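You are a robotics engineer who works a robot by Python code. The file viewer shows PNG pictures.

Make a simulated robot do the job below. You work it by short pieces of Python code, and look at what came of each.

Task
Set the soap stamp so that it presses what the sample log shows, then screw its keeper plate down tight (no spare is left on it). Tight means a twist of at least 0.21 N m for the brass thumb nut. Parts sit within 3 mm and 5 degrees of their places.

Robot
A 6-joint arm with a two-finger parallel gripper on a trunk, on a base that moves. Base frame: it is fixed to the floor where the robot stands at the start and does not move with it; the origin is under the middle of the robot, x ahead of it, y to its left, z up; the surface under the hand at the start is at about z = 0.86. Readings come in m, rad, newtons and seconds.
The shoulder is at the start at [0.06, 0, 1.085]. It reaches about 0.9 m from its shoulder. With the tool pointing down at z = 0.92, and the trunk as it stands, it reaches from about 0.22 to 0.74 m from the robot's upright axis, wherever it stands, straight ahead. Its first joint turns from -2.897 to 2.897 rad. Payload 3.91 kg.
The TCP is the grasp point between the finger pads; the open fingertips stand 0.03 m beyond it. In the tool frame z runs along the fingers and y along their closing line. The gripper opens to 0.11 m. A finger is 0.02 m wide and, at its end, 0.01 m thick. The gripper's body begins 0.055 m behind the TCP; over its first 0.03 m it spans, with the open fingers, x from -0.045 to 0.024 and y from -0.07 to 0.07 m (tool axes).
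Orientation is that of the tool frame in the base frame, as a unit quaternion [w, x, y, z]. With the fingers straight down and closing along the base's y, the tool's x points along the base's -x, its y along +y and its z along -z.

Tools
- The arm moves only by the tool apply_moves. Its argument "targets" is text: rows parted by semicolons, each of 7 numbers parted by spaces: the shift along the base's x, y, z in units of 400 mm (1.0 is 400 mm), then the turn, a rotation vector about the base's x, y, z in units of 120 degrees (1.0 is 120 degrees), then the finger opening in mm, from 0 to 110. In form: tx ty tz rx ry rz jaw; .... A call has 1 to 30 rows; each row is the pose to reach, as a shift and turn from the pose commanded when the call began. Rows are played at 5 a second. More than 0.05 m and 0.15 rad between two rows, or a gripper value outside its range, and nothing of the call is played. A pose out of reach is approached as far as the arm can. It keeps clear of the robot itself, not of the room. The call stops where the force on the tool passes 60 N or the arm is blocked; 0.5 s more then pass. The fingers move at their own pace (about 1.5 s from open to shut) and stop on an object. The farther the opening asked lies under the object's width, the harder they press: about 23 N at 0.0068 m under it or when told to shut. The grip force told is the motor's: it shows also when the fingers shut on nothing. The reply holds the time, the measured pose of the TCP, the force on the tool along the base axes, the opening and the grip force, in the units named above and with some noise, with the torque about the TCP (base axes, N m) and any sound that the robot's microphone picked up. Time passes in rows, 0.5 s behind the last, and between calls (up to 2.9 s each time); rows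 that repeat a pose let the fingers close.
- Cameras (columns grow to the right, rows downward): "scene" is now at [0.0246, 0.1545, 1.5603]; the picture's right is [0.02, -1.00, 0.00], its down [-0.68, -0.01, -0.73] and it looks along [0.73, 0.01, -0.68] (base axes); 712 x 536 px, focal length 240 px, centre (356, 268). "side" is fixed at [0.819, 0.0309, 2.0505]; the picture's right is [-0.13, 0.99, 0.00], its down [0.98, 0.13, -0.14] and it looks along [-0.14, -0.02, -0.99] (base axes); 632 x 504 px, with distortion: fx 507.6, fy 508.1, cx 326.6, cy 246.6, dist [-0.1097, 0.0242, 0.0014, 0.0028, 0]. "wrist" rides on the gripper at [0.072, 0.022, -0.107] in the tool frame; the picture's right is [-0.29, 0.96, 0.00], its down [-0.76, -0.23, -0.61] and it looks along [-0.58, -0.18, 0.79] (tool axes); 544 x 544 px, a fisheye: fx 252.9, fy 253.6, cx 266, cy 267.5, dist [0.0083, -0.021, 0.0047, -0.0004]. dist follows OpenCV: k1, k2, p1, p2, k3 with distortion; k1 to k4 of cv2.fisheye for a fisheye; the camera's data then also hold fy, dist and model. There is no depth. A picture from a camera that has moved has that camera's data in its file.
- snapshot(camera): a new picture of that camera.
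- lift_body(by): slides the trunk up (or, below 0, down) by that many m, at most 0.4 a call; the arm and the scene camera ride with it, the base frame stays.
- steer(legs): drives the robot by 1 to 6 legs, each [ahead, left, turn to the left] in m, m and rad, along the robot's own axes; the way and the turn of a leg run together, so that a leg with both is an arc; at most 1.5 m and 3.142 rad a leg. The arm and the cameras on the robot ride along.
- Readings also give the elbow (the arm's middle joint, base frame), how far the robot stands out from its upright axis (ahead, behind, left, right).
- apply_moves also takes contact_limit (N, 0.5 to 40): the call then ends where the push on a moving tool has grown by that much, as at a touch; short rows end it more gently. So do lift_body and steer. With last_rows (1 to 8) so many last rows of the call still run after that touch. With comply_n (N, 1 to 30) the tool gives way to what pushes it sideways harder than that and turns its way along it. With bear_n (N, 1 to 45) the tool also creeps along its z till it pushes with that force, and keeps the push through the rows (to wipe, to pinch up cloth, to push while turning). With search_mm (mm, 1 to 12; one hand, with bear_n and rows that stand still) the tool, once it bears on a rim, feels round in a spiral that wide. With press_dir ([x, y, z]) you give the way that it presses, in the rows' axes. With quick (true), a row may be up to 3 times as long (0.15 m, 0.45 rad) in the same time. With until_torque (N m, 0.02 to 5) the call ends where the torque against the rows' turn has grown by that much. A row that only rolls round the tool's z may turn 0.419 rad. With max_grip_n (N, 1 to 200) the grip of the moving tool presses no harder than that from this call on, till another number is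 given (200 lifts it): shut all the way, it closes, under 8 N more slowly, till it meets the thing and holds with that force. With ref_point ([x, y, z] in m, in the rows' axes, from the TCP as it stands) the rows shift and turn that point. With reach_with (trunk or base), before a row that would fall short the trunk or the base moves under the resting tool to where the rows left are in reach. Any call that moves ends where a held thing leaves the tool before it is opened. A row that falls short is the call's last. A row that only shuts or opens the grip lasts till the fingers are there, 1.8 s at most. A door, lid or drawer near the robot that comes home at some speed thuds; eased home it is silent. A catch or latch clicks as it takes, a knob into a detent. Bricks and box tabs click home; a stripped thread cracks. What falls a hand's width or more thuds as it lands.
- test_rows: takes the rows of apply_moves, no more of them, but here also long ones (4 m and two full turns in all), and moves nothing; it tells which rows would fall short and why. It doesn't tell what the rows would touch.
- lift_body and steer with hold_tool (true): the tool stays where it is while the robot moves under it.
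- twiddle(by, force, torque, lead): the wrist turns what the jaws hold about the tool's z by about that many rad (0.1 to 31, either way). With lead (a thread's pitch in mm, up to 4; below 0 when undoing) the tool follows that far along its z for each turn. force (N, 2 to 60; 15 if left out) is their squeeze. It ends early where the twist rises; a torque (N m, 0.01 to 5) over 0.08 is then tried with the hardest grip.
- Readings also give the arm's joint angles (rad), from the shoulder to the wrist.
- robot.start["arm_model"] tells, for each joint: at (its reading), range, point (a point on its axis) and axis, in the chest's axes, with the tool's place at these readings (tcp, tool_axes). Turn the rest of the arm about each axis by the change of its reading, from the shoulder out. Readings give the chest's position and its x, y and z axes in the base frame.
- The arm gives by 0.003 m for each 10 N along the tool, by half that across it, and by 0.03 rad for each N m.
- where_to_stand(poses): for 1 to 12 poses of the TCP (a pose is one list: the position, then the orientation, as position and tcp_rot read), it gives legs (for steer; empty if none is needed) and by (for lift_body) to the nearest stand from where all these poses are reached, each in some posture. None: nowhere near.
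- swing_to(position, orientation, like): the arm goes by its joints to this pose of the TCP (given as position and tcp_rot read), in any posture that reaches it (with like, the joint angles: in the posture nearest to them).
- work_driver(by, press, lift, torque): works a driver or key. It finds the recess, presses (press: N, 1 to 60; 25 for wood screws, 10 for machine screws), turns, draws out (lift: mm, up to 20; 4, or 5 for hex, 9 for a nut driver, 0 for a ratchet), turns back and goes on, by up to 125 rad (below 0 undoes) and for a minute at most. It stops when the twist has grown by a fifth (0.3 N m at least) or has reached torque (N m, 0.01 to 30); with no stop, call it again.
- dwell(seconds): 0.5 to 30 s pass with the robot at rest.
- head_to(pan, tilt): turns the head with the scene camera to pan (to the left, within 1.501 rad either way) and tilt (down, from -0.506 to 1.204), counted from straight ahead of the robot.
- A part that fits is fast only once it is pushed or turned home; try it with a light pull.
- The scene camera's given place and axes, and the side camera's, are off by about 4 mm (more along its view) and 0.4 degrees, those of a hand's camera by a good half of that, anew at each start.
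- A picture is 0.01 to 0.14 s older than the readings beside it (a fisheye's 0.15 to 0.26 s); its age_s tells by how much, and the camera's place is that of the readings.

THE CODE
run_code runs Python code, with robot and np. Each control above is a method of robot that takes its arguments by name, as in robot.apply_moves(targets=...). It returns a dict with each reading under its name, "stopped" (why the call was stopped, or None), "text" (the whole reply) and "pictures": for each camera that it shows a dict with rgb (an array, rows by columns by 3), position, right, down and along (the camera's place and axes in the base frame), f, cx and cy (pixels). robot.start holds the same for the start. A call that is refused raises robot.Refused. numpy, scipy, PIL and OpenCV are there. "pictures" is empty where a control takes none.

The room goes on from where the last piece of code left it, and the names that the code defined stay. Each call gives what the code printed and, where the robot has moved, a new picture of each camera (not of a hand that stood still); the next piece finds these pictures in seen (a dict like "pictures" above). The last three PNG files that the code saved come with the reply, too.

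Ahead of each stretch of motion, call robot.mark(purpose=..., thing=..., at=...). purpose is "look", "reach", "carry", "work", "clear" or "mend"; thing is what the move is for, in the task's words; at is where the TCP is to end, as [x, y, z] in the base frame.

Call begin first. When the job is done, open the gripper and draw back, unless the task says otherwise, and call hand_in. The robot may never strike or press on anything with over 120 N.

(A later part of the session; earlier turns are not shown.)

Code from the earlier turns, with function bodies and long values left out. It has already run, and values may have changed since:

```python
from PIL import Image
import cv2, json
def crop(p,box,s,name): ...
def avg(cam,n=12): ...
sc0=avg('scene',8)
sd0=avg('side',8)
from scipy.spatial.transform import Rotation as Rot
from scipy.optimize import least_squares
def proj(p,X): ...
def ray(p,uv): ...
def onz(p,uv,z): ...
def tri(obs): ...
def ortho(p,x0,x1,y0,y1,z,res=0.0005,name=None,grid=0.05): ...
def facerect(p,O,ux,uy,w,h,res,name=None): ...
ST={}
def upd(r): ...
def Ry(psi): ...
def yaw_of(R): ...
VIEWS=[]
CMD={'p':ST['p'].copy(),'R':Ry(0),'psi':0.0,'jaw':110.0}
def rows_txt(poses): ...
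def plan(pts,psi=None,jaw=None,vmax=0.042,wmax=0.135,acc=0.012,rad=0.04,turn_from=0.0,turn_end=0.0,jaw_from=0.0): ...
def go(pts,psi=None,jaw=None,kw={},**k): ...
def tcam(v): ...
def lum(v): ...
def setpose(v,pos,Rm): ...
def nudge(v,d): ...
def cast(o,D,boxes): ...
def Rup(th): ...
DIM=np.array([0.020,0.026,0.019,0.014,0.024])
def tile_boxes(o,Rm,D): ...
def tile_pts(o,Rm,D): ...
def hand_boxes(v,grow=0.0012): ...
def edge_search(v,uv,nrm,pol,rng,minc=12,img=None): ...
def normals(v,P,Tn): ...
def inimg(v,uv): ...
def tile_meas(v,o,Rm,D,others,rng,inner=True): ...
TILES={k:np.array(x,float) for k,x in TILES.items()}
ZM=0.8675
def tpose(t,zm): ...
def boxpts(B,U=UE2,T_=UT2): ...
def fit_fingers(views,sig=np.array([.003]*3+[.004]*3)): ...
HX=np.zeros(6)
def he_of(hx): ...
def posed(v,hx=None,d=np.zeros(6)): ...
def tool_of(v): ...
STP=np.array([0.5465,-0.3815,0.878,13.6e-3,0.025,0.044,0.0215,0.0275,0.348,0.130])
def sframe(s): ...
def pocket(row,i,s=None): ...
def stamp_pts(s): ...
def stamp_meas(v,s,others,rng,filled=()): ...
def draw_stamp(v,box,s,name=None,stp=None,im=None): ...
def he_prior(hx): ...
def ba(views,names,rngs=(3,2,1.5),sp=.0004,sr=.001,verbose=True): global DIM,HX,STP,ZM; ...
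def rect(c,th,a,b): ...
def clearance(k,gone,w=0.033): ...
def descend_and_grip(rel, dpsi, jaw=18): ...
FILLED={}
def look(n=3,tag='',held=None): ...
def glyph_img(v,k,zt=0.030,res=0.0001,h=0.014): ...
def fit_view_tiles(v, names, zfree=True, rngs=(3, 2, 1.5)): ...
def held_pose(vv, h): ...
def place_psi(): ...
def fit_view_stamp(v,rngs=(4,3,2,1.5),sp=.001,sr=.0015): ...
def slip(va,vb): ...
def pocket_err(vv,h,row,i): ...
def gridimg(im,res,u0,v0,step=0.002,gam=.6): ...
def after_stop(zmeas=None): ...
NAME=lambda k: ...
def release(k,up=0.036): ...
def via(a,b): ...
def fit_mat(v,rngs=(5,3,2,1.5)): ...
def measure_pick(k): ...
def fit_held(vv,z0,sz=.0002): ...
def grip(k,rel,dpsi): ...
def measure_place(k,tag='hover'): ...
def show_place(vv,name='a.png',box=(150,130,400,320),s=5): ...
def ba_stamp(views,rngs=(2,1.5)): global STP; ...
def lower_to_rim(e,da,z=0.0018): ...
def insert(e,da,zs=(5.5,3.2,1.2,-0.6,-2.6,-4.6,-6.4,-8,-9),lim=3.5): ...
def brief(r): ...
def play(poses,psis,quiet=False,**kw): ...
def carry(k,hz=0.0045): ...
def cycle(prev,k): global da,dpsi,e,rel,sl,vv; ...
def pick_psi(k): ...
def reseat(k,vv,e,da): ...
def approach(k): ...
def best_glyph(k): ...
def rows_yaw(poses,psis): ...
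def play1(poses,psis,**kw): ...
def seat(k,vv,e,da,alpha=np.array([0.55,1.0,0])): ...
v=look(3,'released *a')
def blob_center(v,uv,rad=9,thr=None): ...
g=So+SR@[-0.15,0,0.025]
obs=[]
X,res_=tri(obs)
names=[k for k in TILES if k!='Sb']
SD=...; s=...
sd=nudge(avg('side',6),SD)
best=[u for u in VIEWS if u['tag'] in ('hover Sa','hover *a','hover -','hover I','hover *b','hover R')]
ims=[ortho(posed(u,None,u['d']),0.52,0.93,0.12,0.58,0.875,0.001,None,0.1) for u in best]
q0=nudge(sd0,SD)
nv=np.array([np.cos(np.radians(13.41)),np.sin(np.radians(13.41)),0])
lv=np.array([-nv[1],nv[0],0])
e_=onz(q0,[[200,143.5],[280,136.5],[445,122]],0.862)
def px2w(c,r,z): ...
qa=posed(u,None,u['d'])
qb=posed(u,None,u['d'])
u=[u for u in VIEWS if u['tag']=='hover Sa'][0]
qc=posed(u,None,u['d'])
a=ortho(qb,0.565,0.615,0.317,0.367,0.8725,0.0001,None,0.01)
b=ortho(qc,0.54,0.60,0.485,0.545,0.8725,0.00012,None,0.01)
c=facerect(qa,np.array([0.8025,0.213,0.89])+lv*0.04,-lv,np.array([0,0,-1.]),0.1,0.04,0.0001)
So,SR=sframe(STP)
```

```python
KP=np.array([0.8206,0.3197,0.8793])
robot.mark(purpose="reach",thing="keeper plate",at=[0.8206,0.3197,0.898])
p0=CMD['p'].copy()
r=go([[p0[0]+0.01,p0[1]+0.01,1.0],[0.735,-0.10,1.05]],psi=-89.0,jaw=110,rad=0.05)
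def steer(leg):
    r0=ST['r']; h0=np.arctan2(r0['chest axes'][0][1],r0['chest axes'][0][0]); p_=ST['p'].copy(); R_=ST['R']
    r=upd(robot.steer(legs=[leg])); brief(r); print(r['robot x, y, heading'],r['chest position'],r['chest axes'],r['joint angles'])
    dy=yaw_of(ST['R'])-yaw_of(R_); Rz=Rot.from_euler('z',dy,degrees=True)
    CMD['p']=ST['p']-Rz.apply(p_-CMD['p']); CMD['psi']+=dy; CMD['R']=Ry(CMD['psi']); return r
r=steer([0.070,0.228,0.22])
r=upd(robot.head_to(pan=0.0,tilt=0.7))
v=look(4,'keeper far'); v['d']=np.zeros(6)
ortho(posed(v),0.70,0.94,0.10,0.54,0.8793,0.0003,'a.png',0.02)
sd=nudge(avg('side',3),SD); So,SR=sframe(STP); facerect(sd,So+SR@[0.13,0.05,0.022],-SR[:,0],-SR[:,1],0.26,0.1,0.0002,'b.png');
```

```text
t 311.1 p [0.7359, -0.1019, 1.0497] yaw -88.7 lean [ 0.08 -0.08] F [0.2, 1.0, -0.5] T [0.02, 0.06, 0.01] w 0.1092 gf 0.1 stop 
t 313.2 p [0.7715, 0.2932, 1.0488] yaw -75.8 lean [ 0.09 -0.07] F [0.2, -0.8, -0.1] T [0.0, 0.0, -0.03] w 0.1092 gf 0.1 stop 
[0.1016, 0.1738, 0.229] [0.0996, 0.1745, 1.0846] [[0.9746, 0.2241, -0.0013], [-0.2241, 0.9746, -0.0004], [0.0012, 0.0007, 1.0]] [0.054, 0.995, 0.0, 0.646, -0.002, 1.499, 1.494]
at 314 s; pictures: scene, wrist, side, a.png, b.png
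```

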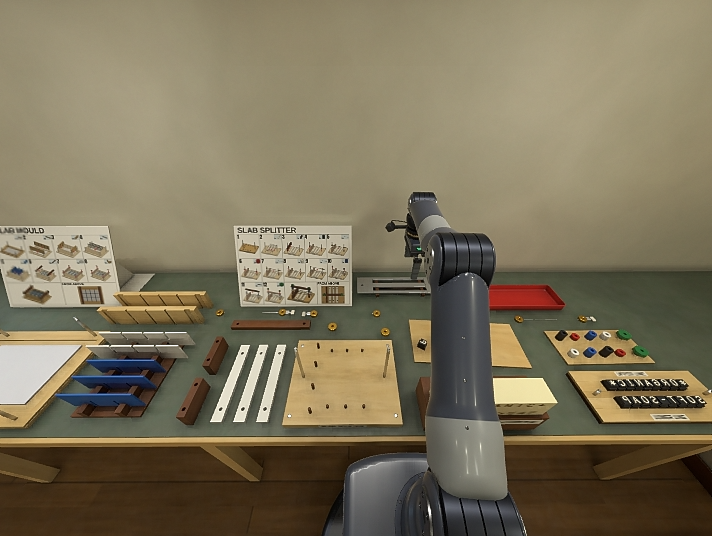

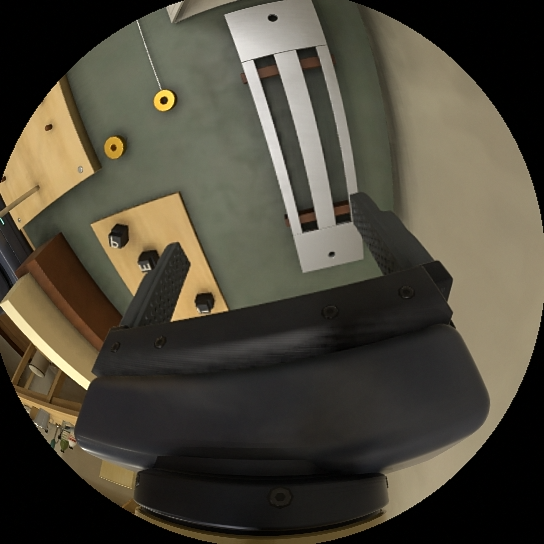

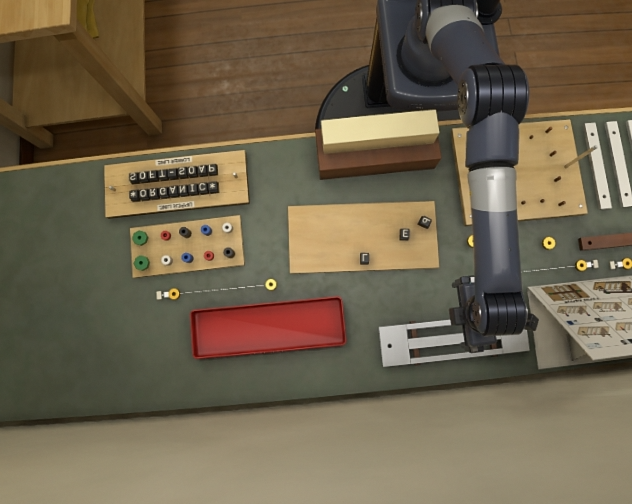

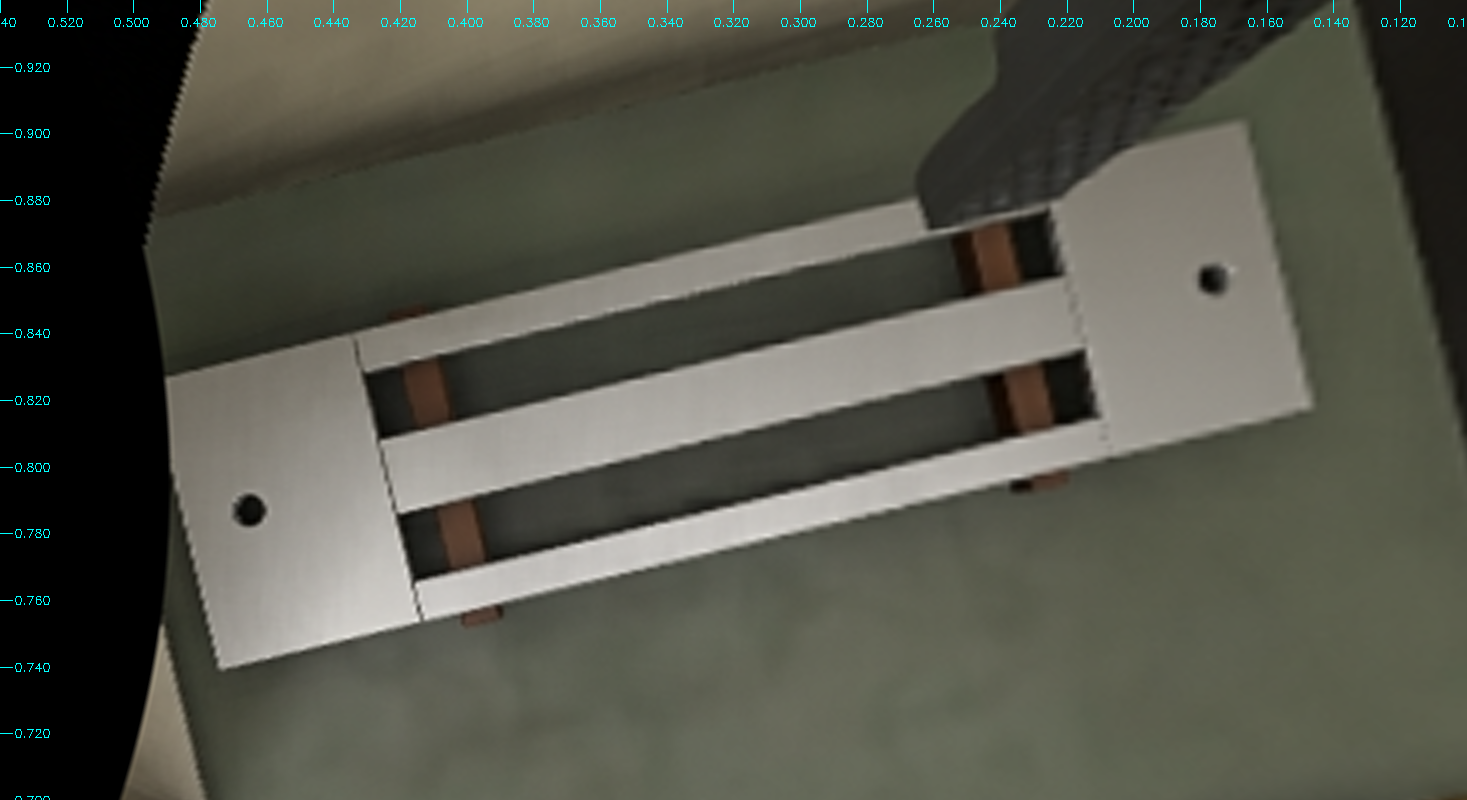

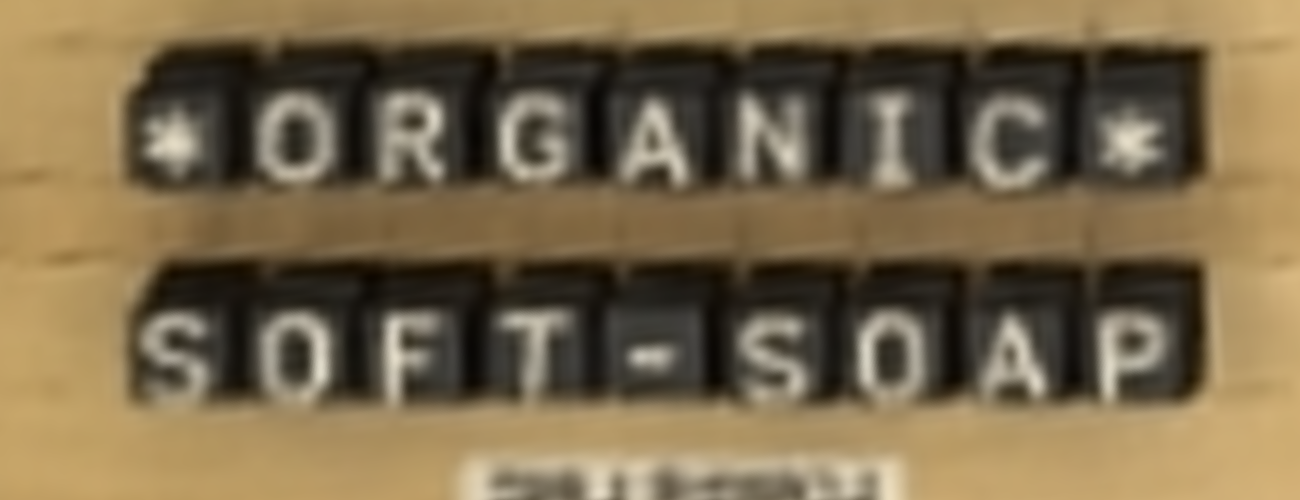

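```python
KD=np.array([0.340,0.090,0.218,0.022,0.022,0.150,0.00475]); KT=0.006
def keeper_local(D):
    P=[];Tn=[];N=[]   # N points from the metal into the gap
    for sg in(-1,1):
        for t in np.linspace(-.97,.97,60): P.append([t*D[0]/2,sg*D[1]/2,0]);Tn.append([1,0,0]);N.append([0,sg,0])
        for t in np.linspace(-.9,.9,14): P.append([sg*D[0]/2,t*D[1]/2,0]);Tn.append([0,1,0]);N.append([sg,0,0])
        for s2 in(-1,1):
            for t in np.linspace(-.97,.97,40): P.append([t*D[2]/2,sg*D[4]+s2*D[3]/2,0]);Tn.append([1,0,0]);N.append([0,-s2,0])
            for t in np.linspace(-.7,.7,6): P.append([s2*D[2]/2,sg*D[4]+t*D[3]/2,0]);Tn.append([0,1,0]);N.append([-s2,0,0])
        for a in np.linspace(0,2*np.pi,16,endpoint=False): P.append([sg*D[5]+D[6]*np.cos(a),D[6]*np.sin(a),0]);Tn.append([-np.sin(a),np.cos(a),0]);N.append([-np.cos(a),-np.sin(a),0])
    return np.array(P,float),np.array(Tn,float),np.array(N,float)
def kframe(k): return k[:3],Rot.from_rotvec([k[4],k[5],0]).as_matrix()@Rup(k[3]*1e3)
def keeper_meas(v,o,Rm,D,oth,rng,minc=15,maxd=0.4):
    P,Tn,N=keeper_local(D); P=o+P@Rm.T; Tn=Tn@Rm.T; N=N@Rm.T; uv,n,ln=normals(v,P,Tn); pos=v['position']
    sg=-np.sign(((proj(v,P+N*1e-4)-uv)*n).sum(1)); ok=inimg(v,uv)&(np.linalg.norm(P-pos,axis=1)<maxd)
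    for dd in(-2.5,0,2.5): ok&=cast(pos,ray(v,uv+n*dd),oth)[1]<0
    facing=((pos-P)*N).sum(1)>0.002
    d,c,g=edge_search(v,uv,n,sg,rng,minc=minc); i=np.where(ok&g)[0]
    return i,uv[i]+n[i]*d[i,None],n[i],np.where(facing[i],.25,1.)
KPOSE=np.array([0.8215,0.3205,0.8793,13.5e-3,0,0])
def fit_keeper(views,dims=False,rngs=(4,3,2,1.5)):
    global KPOSE,KD
    nv=len(views); x=np.r_[np.concatenate([v['d'] for v in views]),KPOSE,KD]; x0=x.copy(); x0[:6*nv]=0
    sig=np.r_[np.tile([.0008]*3+[.0012]*3,nv),.005,.005,.002,.005,.001,.001,([.002]*5+[.00005,.002] if dims else [1e-6]*7)]
    for rng in rngs:
        M=[]
        for i,v in enumerate(views):
            q=posed(v,None,x[6*i:6*i+6]); M.append(keeper_meas(q,*kframe(x[6*nv:6*nv+6]),x[6*nv+6:],hand_boxes(q),rng))
        def res(x):
            o,Rm=kframe(x[6*nv:6*nv+6]); P=o+keeper_local(x[6*nv+6:])[0]@Rm.T
            return np.concatenate([((proj(posed(v,None,x[6*i:6*i+6]),P[m[0]])-m[1])*m[2]).sum(1)*m[3]/.4 for i,(v,m) in enumerate(zip(views,M))]+[(x-x0)/sig])
        s=least_squares(res,x,loss='soft_l1',x_scale=np.minimum(sig,1e-3),max_nfev=15); x=s.x
    KPOSE=x[6*nv:6*nv+6].copy(); KD=x[6*nv+6:].copy()
    for i,v in enumerate(views): v['d']=x[6*i:6*i+6].copy()
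    print('KPOSE',np.round(KPOSE*1e3,2),'KD',np.round(KD*1e3,2),'n',[len(m[0]) for m in M],'med %.2f'%(np.median(np.abs(s.fun))*.4),'d',np.round(x[:6*nv]*1e3,1))
def draw_keeper(q,o,Rm,box,s,name=None,im=None):
    if im is None: im=np.array(Image.fromarray(q['rgb']).crop(box).resize(((box[2]-box[0])*s,(box[3]-box[1])*s),Image.BICUBIC))
    for u in proj(q,o+keeper_local(KD)[0]@Rm.T): cv2.circle(im,tuple(np.round((u-box[:2]+.5)*s-.5).astype(int).tolist()),1,(255,0,0),-1)
    if name: Image.fromarray(im).save(name)
    return im
vk1=v; fit_keeper([vk1],True)
tgt=np.array([KPOSE[0],KPOSE[1],0.93]); psi=KPOSE[3]*1e3-90
poses,psis=plan([[tgt[0]-0.004,tgt[1]-0.001,0.975],tgt],psi=psi,rad=0.04,acc=0.008)
print(robot.test_rows(targets=rows_txt(poses+[(tgt-[0,0,0.032],Ry(psi),110)]))['text'])
r=play(poses,psis); print(r['joint angles'],r['elbow'])
vk2=look(4,'keeper hover'); vk2['d']=np.zeros(6); fit_keeper([vk1,vk2],True)
q=posed(vk2,None,vk2['d']); print('plate in tool',q['TR'].T@(KPOSE[:3]-q['TP'])*1e3,'yaw',yaw_of(Rot.from_matrix(q['TR'])),'tc',(q['TP']-CMD['p'])*1e3)
draw_keeper(q,*kframe(KPOSE),(100,0,460,340),4,'a.png');
```

```text
KPOSE [822.05 320.21 877.1   13.47  -0.03  -0.02] KD [340.38  89.84 214.39  21.25  22.07 150.     4.56] n [329] med 0.05 d [-0.   0.   0.2  0.1  0.   0. ]
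every row is in reach
t 316.2 p [0.823, 0.3197, 0.929] yaw -76.4 lean [ 0.18 -0.14] F [-0.1, 0.0, 0.3] T [0.01, -0.01, 0.04] w 0.1092 gf 0.0 stop 
[0.031, 1.33, 0.0, 0.347, -0.002, 1.461, 1.525] [0.4975, 0.2537, 1.1984]
KPOSE [821.45 321.35 877.03  13.46  -0.38  -0.12] KD [340.37  89.86 214.45  21.28  22.07 150.     4.58] n [330, 219] med 0.05 d [-0.6  1.   0.2  0.3  0.2 -0.1  0.6 -1.2 -0.2  0.3  0.1  0.2]
plate in tool [ 3.3871 -1.5533 51.7818] yaw -76.3405844849148 tc [ 1.5534 -1.6802 -1.18  ]
at 316 s; pictures: scene, wrist, side, a.png
```

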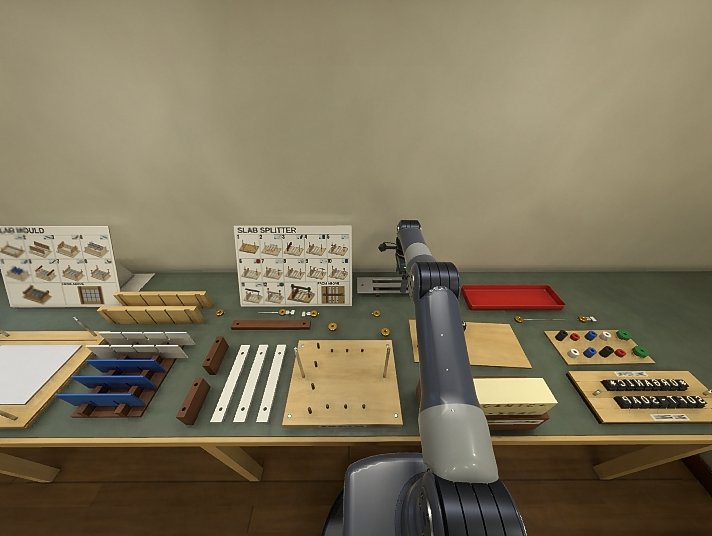

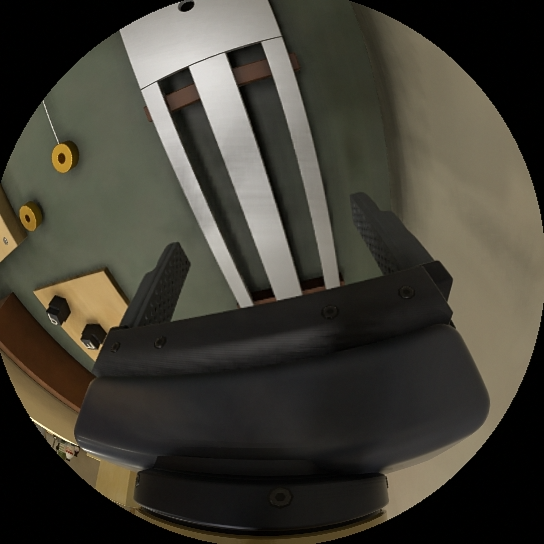

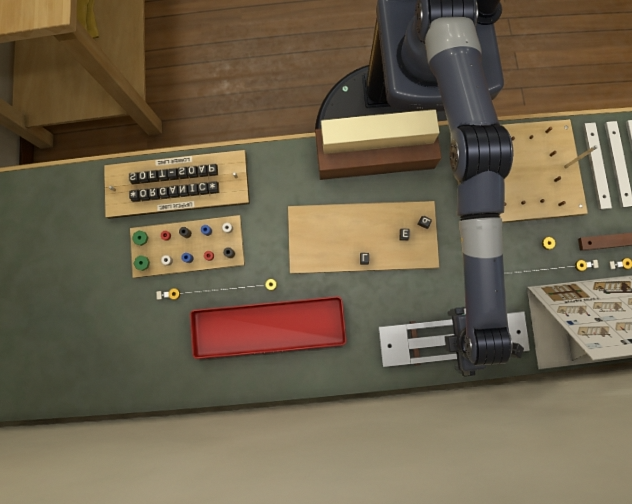

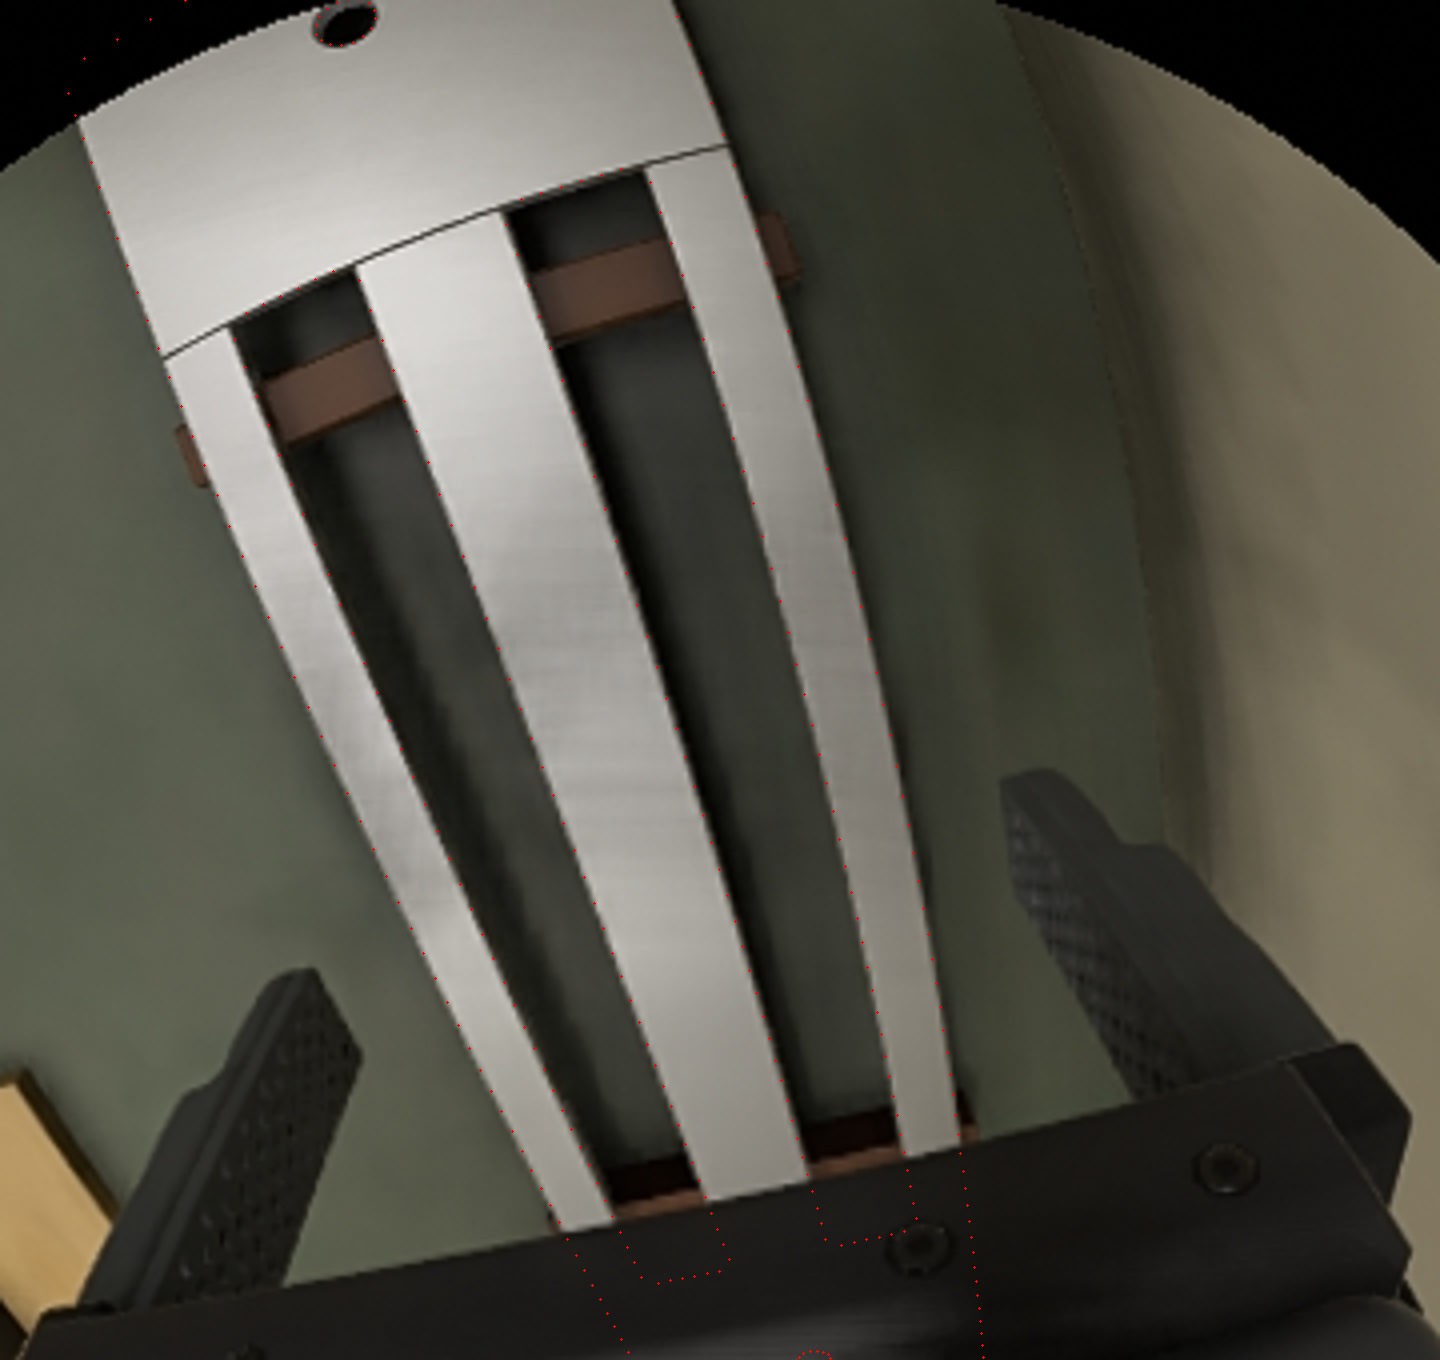

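```python
rel=KPOSE[:3]+[0,0,0.020]-q['TP']; dpsi=KPOSE[3]*1e3-90-yaw_of(Rot.from_matrix(q['TR'])); tc=q['TP']-CMD['p']; rel[:2]+=0.5*tc[:2]; print(rel*1e3,dpsi)
r=descend_and_grip(rel,dpsi,jaw=80)
def fit_plate_in_hand(v,h0,rngs=(4,3,2,1.5),st=.01):
    # h: plate top centre in the tool, then a small turn about the tool's axes
    q=tcam(v); q=setpose(q,*he_of(HX)); q['TP']=np.zeros(3); q['TR']=np.eye(3); h=h0.copy()
    fr=lambda h:(h[:3],Rot.from_rotvec(h[3:]).as_matrix()@np.diag([-1.,1,-1]))
    for rng in rngs:
        m=keeper_meas(q,*fr(h),KD,hand_boxes(q),rng)
        def res(h):
            o,Rm=fr(h); P=o+keeper_local(KD)[0]@Rm.T
            return np.r_[((proj(q,P[m[0]])-m[1])*m[2]).sum(1)*m[3]/.4,(h-h0)/np.array([.003]*3+[st]*3)]
        s=least_squares(res,h,loss='soft_l1',x_scale=1e-3); h=s.x
    print('plate in hand',np.round(h[:3]*1e3,2),'deg',np.round(np.degrees(h[3:]),2),len(m[0]),'%.2f'%(np.median(np.abs(s.fun))*.4)); return h,q,fr(h)
v=look(4,'keeper gripped'); hk,q,f=fit_plate_in_hand(v,np.array([0,0,0.02,0,0,0.]))
assert not r['stopped'] and 0.086<r['gripper_width']<0.0915
robot.mark(purpose="carry",thing="keeper plate",at=[0.549,-0.380,0.9147])
p0=CMD['p'].copy()
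r=go([p0+[0,0,0.03]-lv*0.004,p0+[0,0,0.075]-nv*0.09-lv*0.05],rad=0.02,acc=0.006,vmax=0.03)
v=look(4,'keeper lifted'); hk,q,f=fit_plate_in_hand(v,hk); draw_keeper(q,*f,(100,0,460,340),4,'a.png');
```

```text
[ -1.373    1.9745 -31.7948] -0.20053553605656305
t 318.0 p [0.8219, 0.3224, 0.8979] yaw -76.4 lean [ 0.18 -0.14] F [-0.6, 0.3, -0.9] T [0.0, 0.02, 0.0] w 0.1092 gf 0.0 stop 
t 319.3 p [0.8219, 0.3224, 0.8981] yaw -76.4 lean [ 0.11 -0.23] F [0.2, -1.5, 1.8] T [-0.06, 0.05, 0.0] w 0.0896 gf 21.0 stop 
plate in hand [-0.06 -0.38 20.53] deg [0.11 0.09 0.2 ] 170 0.06
t 321.3 p [0.7453, 0.2523, 0.975] yaw -76.4 lean [ 0.11 -0.23] F [0.0, -0.4, -3.1] T [0.0, -0.01, 0.03] w 0.0896 gf 21.7 stop 
plate in hand [ 0.02 -0.32 20.82] deg [0.5  0.07 0.19] 161 0.06
at 321 s; pictures: scene, wrist, side, a.png
```

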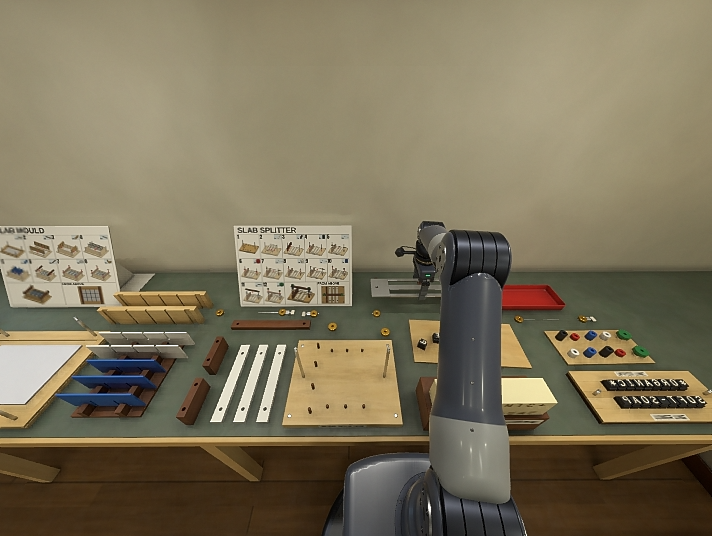

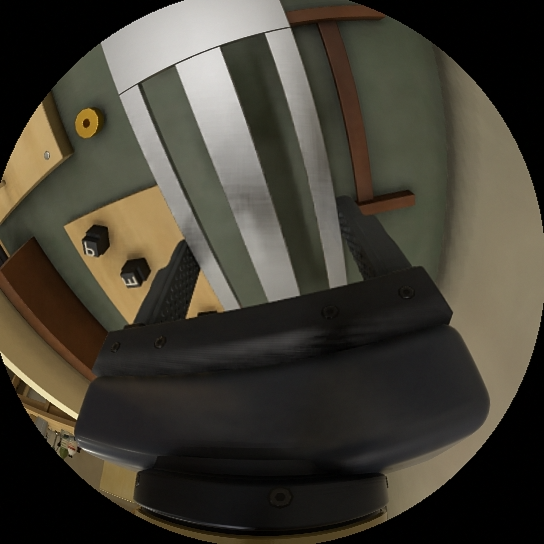

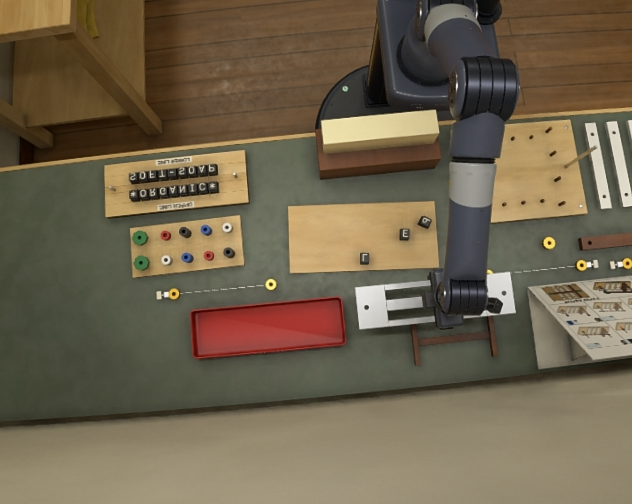

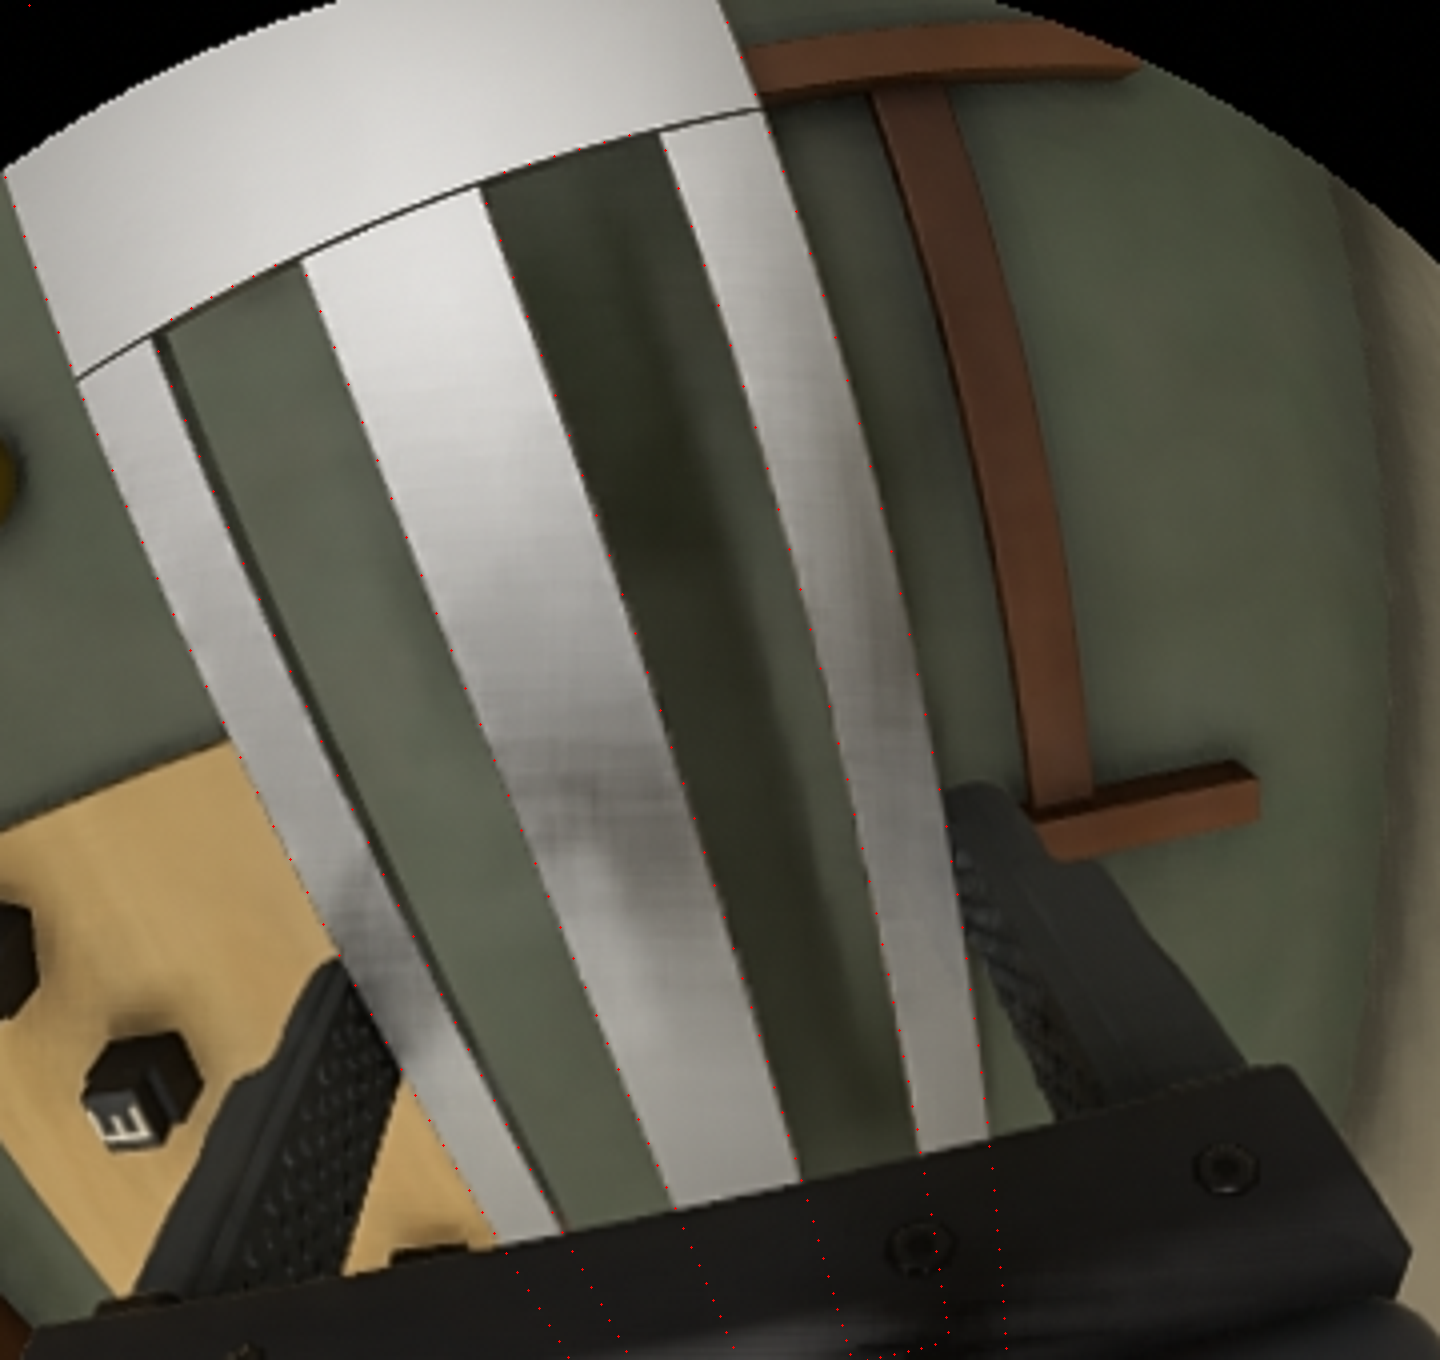

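```python
r=steer([-0.060,-0.224,-0.226])
r=upd(robot.head_to(pan=-0.3,tilt=0.62))
So,SR=sframe(STP); psi=place_psi()+np.degrees(hk[5])
hov=So+[0,0,0.036]-Ry(psi).apply(hk[:3])
r=go([[hov[0]+0.01,hov[1]+0.012,CMD['p'][2]],hov],psi=psi,rad=0.03,acc=0.005,vmax=0.03,turn_end=0.03)
vp=look(4,'plate hover'); hk,qh,f=fit_plate_in_hand(vp,hk)
# places of the set letters, from the earlier close views
ZF=STP[2]-0.006; PL={}
SVs=[u for u in VIEWS if u['tag'].startswith(('seated','hover L','hover U','released')) and 'd' in u and u['tp'][1]<-0.2]
for j,k in FILLED.items():
    c=pocket('UL'[j//9],j%9); t=np.array([c[0],c[1],STP[3]]); us=[]
    for u in SVs:
        if j in u['filled']:
            q=posed(u,None,u['d']); dd=np.linalg.norm(q['position'][:2]-c[:2])
            if dd<0.085: us.append((dd,q))
    us=[q for dd,q in sorted(us,key=lambda a:a[0])[:4]]; t0=t.copy(); nn=0
    for rng in(2,1.5):
        M=[]
        for q in us:
            oth=hand_boxes(q)+([(q['TP']+q['TR']@[0,0,0.026],q['TR'],np.array([.011,.014,.016]))] if q['held'] else [])+[b for jj in q['filled'] if jj!=j and abs(jj%9-j%9)<2 for b in tile_boxes(pocket('UL'[jj//9],jj%9)-[0,0,.006],SR,DIM)]
            M.append((q,tile_meas(q,*tpose(t*[1,1,1e3],ZF),DIM,oth,rng)))
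        s=least_squares(lambda t:np.concatenate([((proj(q,tile_pts(*tpose(t*[1,1,1e3],ZF),DIM)[0][m[0]])-m[1])*m[2]).sum(1)*m[3]/.4 for q,m in M if len(m[0])]+[(t-t0)/.0005]),t,loss='soft_l1',x_scale=1e-3); t=s.x; nn=sum(len(m[0]) for q,m in M)
    PL[j]=t*[1,1,1e3]; print(k,np.round(SR[:2,:2].T@(t[:2]-c[:2])*1e3,1),round((t[2]-STP[3])*1e3,1),nn,end=' | ')
crop(vp,(100,0,500,340),3.6,'a.png')
```

```text
t 323.1 p [0.7123, -0.1179, 0.9731] yaw -89.2 lean [ 0.   -0.16] F [-0.3, 1.1, -3.1] T [0.0, 0.03, -0.01] w 0.0896 gf 21.2 stop 
[0.0631, -0.0537, 0.001] [0.0653, -0.0489, 1.0852] [[1.0, 0.0011, -0.0015], [-0.0011, 1.0, -0.0008], [0.0015, 0.0008, 1.0]] [0.113, 0.965, 0.0, 0.934, -0.002, 1.239, 1.445]
t 327.6 p [0.5486, -0.3807, 0.9359] yaw -76.2 lean [-0.05 -0.25] F [-0.8, -0.1, -2.3] T [0.03, 0.01, 0.0] w 0.0896 gf 21.4 stop 
plate in hand [ 0.1  -0.54 21.16] deg [0.62 0.11 0.22] 167 0.06
Pb [0.1 0.4] -0.1 167 | Sb [-0.4  0.2] -0.8 100 | R [0.3 0.5] -0.1 155 | *b [-0.1 -0.5] -0.1 126 | Oa [-0.5  0.5] 0.2 35 | G [-0.5  0.6] -0.3 137 | Oc [-0.3 -0.1] -0.1 63 | F [ 0.3 -0.6] 0.7 53 | T [-0.5  0.2] 0.5 44 | - [0.5 0.5] -0.4 56 | Aa [0. 0.] 0.0 0 | Sa [0. 0.] 0.0 0 | N [0. 0.] 0.0 0 | Ob [0. 0.] 0.0 0 | I [0. 0.] 0.0 0 | Ab [0. 0.] 0.0 0 | C [0. 0.] 0.0 0 | *a [1. 0.] 0.1 28 |
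at 328 s; pictures: scene, wrist, side, a.png
```

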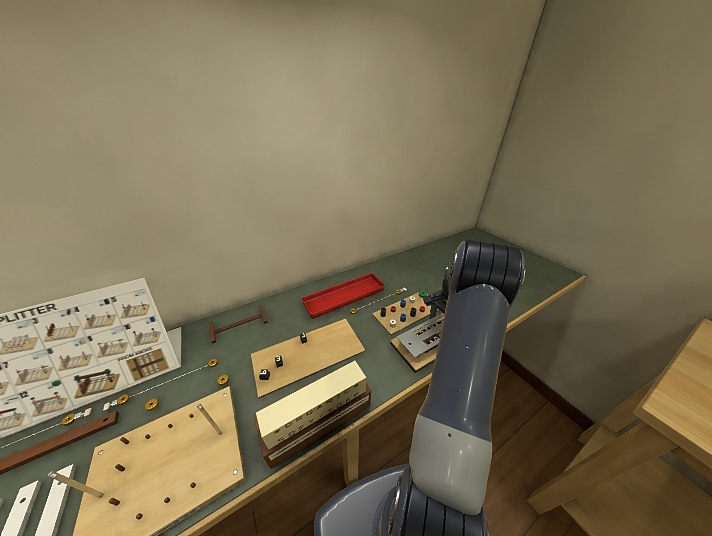

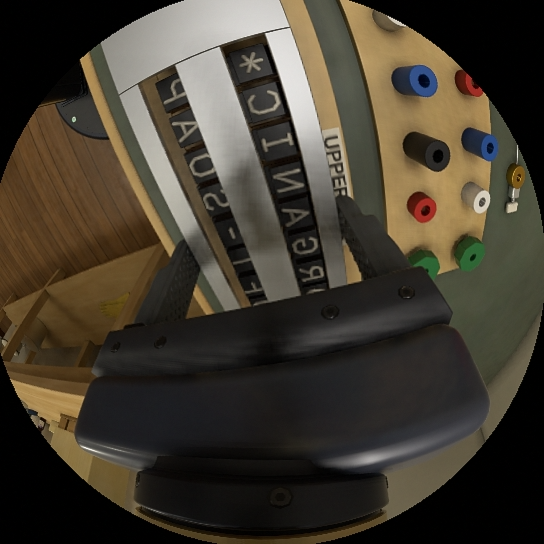

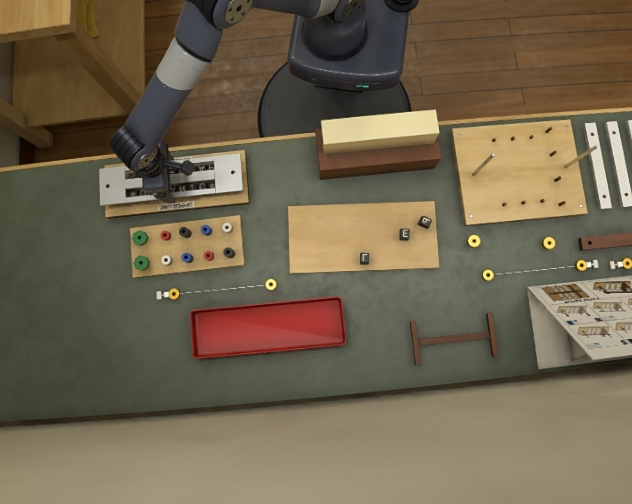

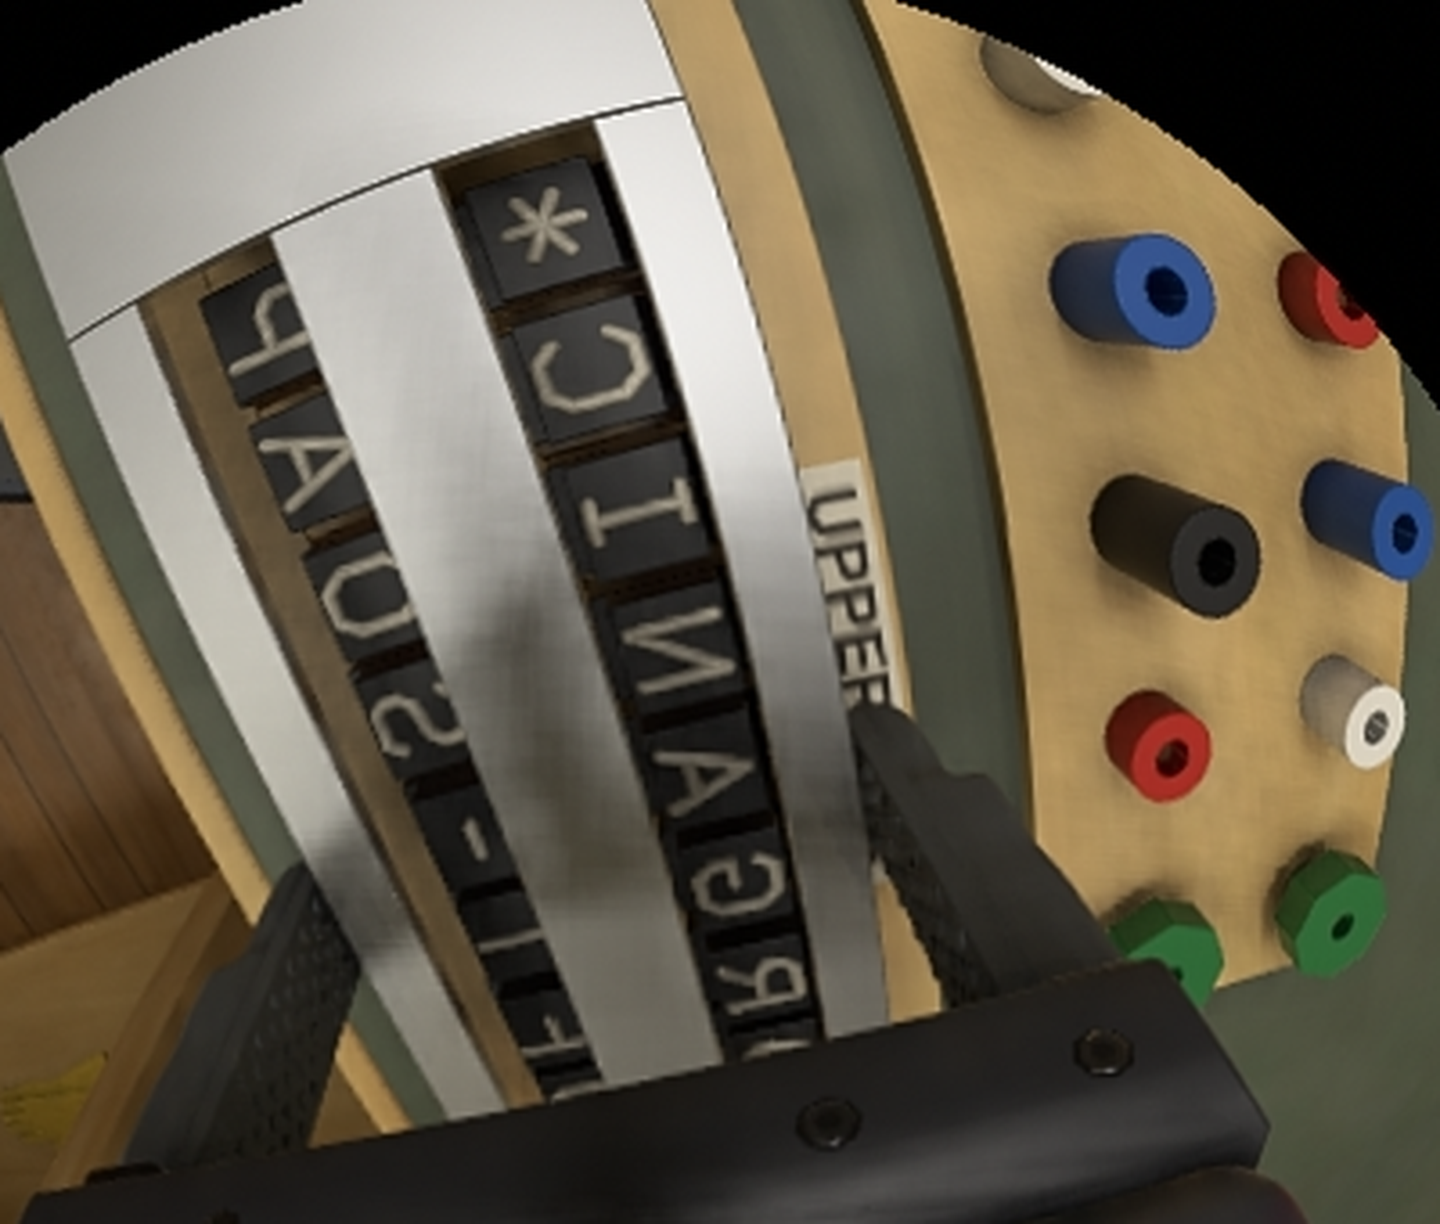

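```python
def patch(q,X,h,res=0.0002):
    s=np.arange(-h,h+res/2,res); A,B=np.meshgrid(s,s); Q=X+A.ravel()[:,None]*SR[:,0]+B.ravel()[:,None]*SR[:,1]
    uv=proj(q,Q).reshape(A.shape+(2,)).astype(np.float32); return cv2.remap(q['flt'].astype(np.float32),uv[...,0],uv[...,1],cv2.INTER_CUBIC)
def match(qr,q,X,h,srch=0.004,res=0.0002):
    a=patch(qr,X,h,res); b=patch(q,X,h+srch,res); m=cv2.matchTemplate(b,a,cv2.TM_CCOEFF_NORMED); _,mx,_,(i,j)=cv2.minMaxLoc(m)
    f=lambda l,c,r:0.5*(l-r)/(l-2*c+r-1e-12)
    di=f(m[j,i-1],m[j,i],m[j,i+1]) if 0<i<m.shape[1]-1 else 0; dj=f(m[j-1,i],m[j,i],m[j+1,i]) if 0<j<m.shape[0]-1 else 0
    n0=(m.shape[0]-1)/2; return X+SR[:,0]*(i+di-n0)*res+SR[:,1]*(j+dj-n0)*res,mx
refs=[posed(u,None,u['d']) for u in VIEWS if u['tag'] in('hover U3','hover U4','hover U5','hover L3','hover L4','hover L5','hover U2','hover L2') and u['tR'].as_matrix()[0,1]>0]
vp['d']=np.zeros(6); q=posed(vp); PX=lambda a,b:np.array([100+(a+.5)/3.6-.5,(b+.5)/3.6-.5])
LM=[]
for nm,uv,zs,h in [('blue',PX(1165,292),np.arange(.885,.905,.001),.008),('black',PX(1216,560),np.arange(.89,.912,.001),.008),('red',PX(1172,757),np.arange(.874,.892,.001),.008),('white',PX(1375,727),np.arange(.88,.9,.001),.008),('blue2',PX(1403,533),np.arange(.885,.905,.001),.007),('green',PX(1343,926),np.arange(.874,.892,.001),.008)]:
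    sc=[]
    for z in zs:
        X=onz(q,uv,z)[0]; ps=[patch(rq,X,h,0.0004) for rq in refs]; ps=[(p-p.mean((0,1)))/p.std() for p in ps]; sc.append(np.median([np.mean((p-ps[0])**2) for p in ps[1:]]))
    X=onz(q,uv,zs[int(np.argmin(sc))])[0]
    for it in range(2):
        obs=[]
        for rq in refs:
            Y,mx=match(refs[3],rq,X,h,0.003); u_=proj(rq,Y)[0]
            if mx>0.88 and np.hypot(*(u_-[266,267]))<255: obs.append((rq,u_))
        X,rs=tri(obs)
    print(nm,np.round(SR.T@(X-So)*1e3,1),len(obs),np.abs(rs).max()); LM.append((nm,X,h,refs[3]))
print([rq['tag'] for rq in refs])
rl=[rq for rq in refs if rq['tag']=='hover L4'][0]
for xx in(-0.038,-0.028,-0.018): LM.append(('label',So+SR@[xx,0.0585,0.0002],0.0045,rl))
def plate_boxes(o,Rm,g=0.0008):
    B=[]; z=-KT/2
    for c,hh in [([0,0,z],[.107,.0114,KT/2]),([0,.0388,z],[.107,.0062,KT/2]),([0,-.0388,z],[.107,.0062,KT/2]),([.1386,0,z],[.0315,.045,KT/2]),([-.1386,0,z],[.0315,.045,KT/2])]: B.append((o+Rm@c,Rm,np.array(hh)+g))
    return B
def plate_world(q,h): return q['TP']+q['TR']@h[:3],q['TR']@Rot.from_rotvec(h[3:]).as_matrix()@np.diag([-1.,1,-1])
def locate(v,h=None,verbose=True):
    d=v.get('d',np.zeros(6)).copy(); SP=stamp_pts(STP)[0]
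    for rng in(4,2,1.5):
        q=posed(v,None,d); oth=hand_boxes(q)+(plate_boxes(*plate_world(q,h)) if h is not None else []); ob=[]
        for nm,X,hh,rq in LM:
            Y,mx=match(rq,q,X,hh,0.004 if rng>3 else 0.002); u_=proj(q,Y)[0]
            if mx>0.8 and np.hypot(*(u_-[266,267]))<258 and cast(q['position'],ray(q,u_),oth)[1][0]<0: ob.append((nm,X,u_))
        idx,qq,n,w=stamp_meas(q,STP,oth,rng,range(18))
        def res(d):
            q=posed(v,None,d); return np.concatenate([((proj(q,SP[idx])-qq)*n).sum(1)*w/.3]+[(proj(q,X)[0]-u_)/.15 for nm,X,u_ in ob]+[d/np.array([.0012]*3+[.0012]*3)])
        s=least_squares(res,d,loss='soft_l1',x_scale=1e-3); d=s.x
    v['d']=d; q=posed(v,None,d)
    if verbose: print('d',np.round(d*1e3,2),'sd',np.round(np.sqrt(np.diag(np.linalg.inv(s.jac.T@s.jac)))*1e3,2),'edge pts',len(idx),[(nm,np.round(proj(q,X)[0]-u_,1).tolist()) for nm,X,u_ in ob])
    return q
def plate_err(q,h):
    o,Rm=plate_world(q,h); out=[SR.T@(o+Rm@[s*0.15,0,0]-So)-[s*0.15,0,0] for s in(-1,1)]
    print('holes vs studs (along, ahead, top over board) L',np.round(out[0]*1e3,2),'R',np.round(out[1]*1e3,2),'tc',np.round((q['TP']-CMD['p'])*1e3,1)); return out
q=locate(vp,hk); out=plate_err(q,hk)
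def show_glyph_plane(q,name):
    im=facerect(q,So+SR@[-0.115,0.04,0.022],SR[:,0],-SR[:,1],0.2,0.08,0.00014); im=np.ascontiguousarray(np.clip(255*(im/255.)**.7,0,255).astype(np.uint8))
    for i in range(9):
        for y in(.022,-.022): cv2.drawMarker(im,(int(((i-4)*.024+.115)/.00014),int((.04-y)/.00014)),(255,0,0),cv2.MARKER_CROSS,14,1)
    Image.fromarray(im).save(name)
show_glyph_plane(q,'a.png')
```

```text
blue [-71.8 121.3  15.1] 5 0.1
black [-22.5 122.5  21. ] 8 0.2
red [ 27.4 123.1   3.2] 7 0.1
white [ 26.2 182.7   9.4] 7 0.2
blue2 [-23.5 181.4  15.5] 4 0.1
green [ 85.6 184.    9.7] 7 0.2
['hover U5', 'hover L5', 'hover L4', 'hover U4', 'hover L3', 'hover U3', 'hover L2', 'hover U2']
d [ 1.21  0.07  0.55  0.25 -0.16 -2.31] sd [0.09 0.11 0.22 1.11 1.06 0.68] edge pts 11 [('blue', [0.0, -0.0]), ('black', [-0.0, -0.0]), ('red', [-0.0, 0.0]), ('white', [-0.1, 0.0]), ('blue2', [0.0, 0.0]), ('label', [-0.1, -0.0]), ('label', [0.1, -0.0]), ('label', [0.1, -0.0])]
holes vs studs (along, ahead, top over board) L [ 0.42 -0.08 37.32] R [ 0.41  0.15 37.89] tc [ 0.4 -0.3  1.9]
at 328 s; pictures: a.png
```

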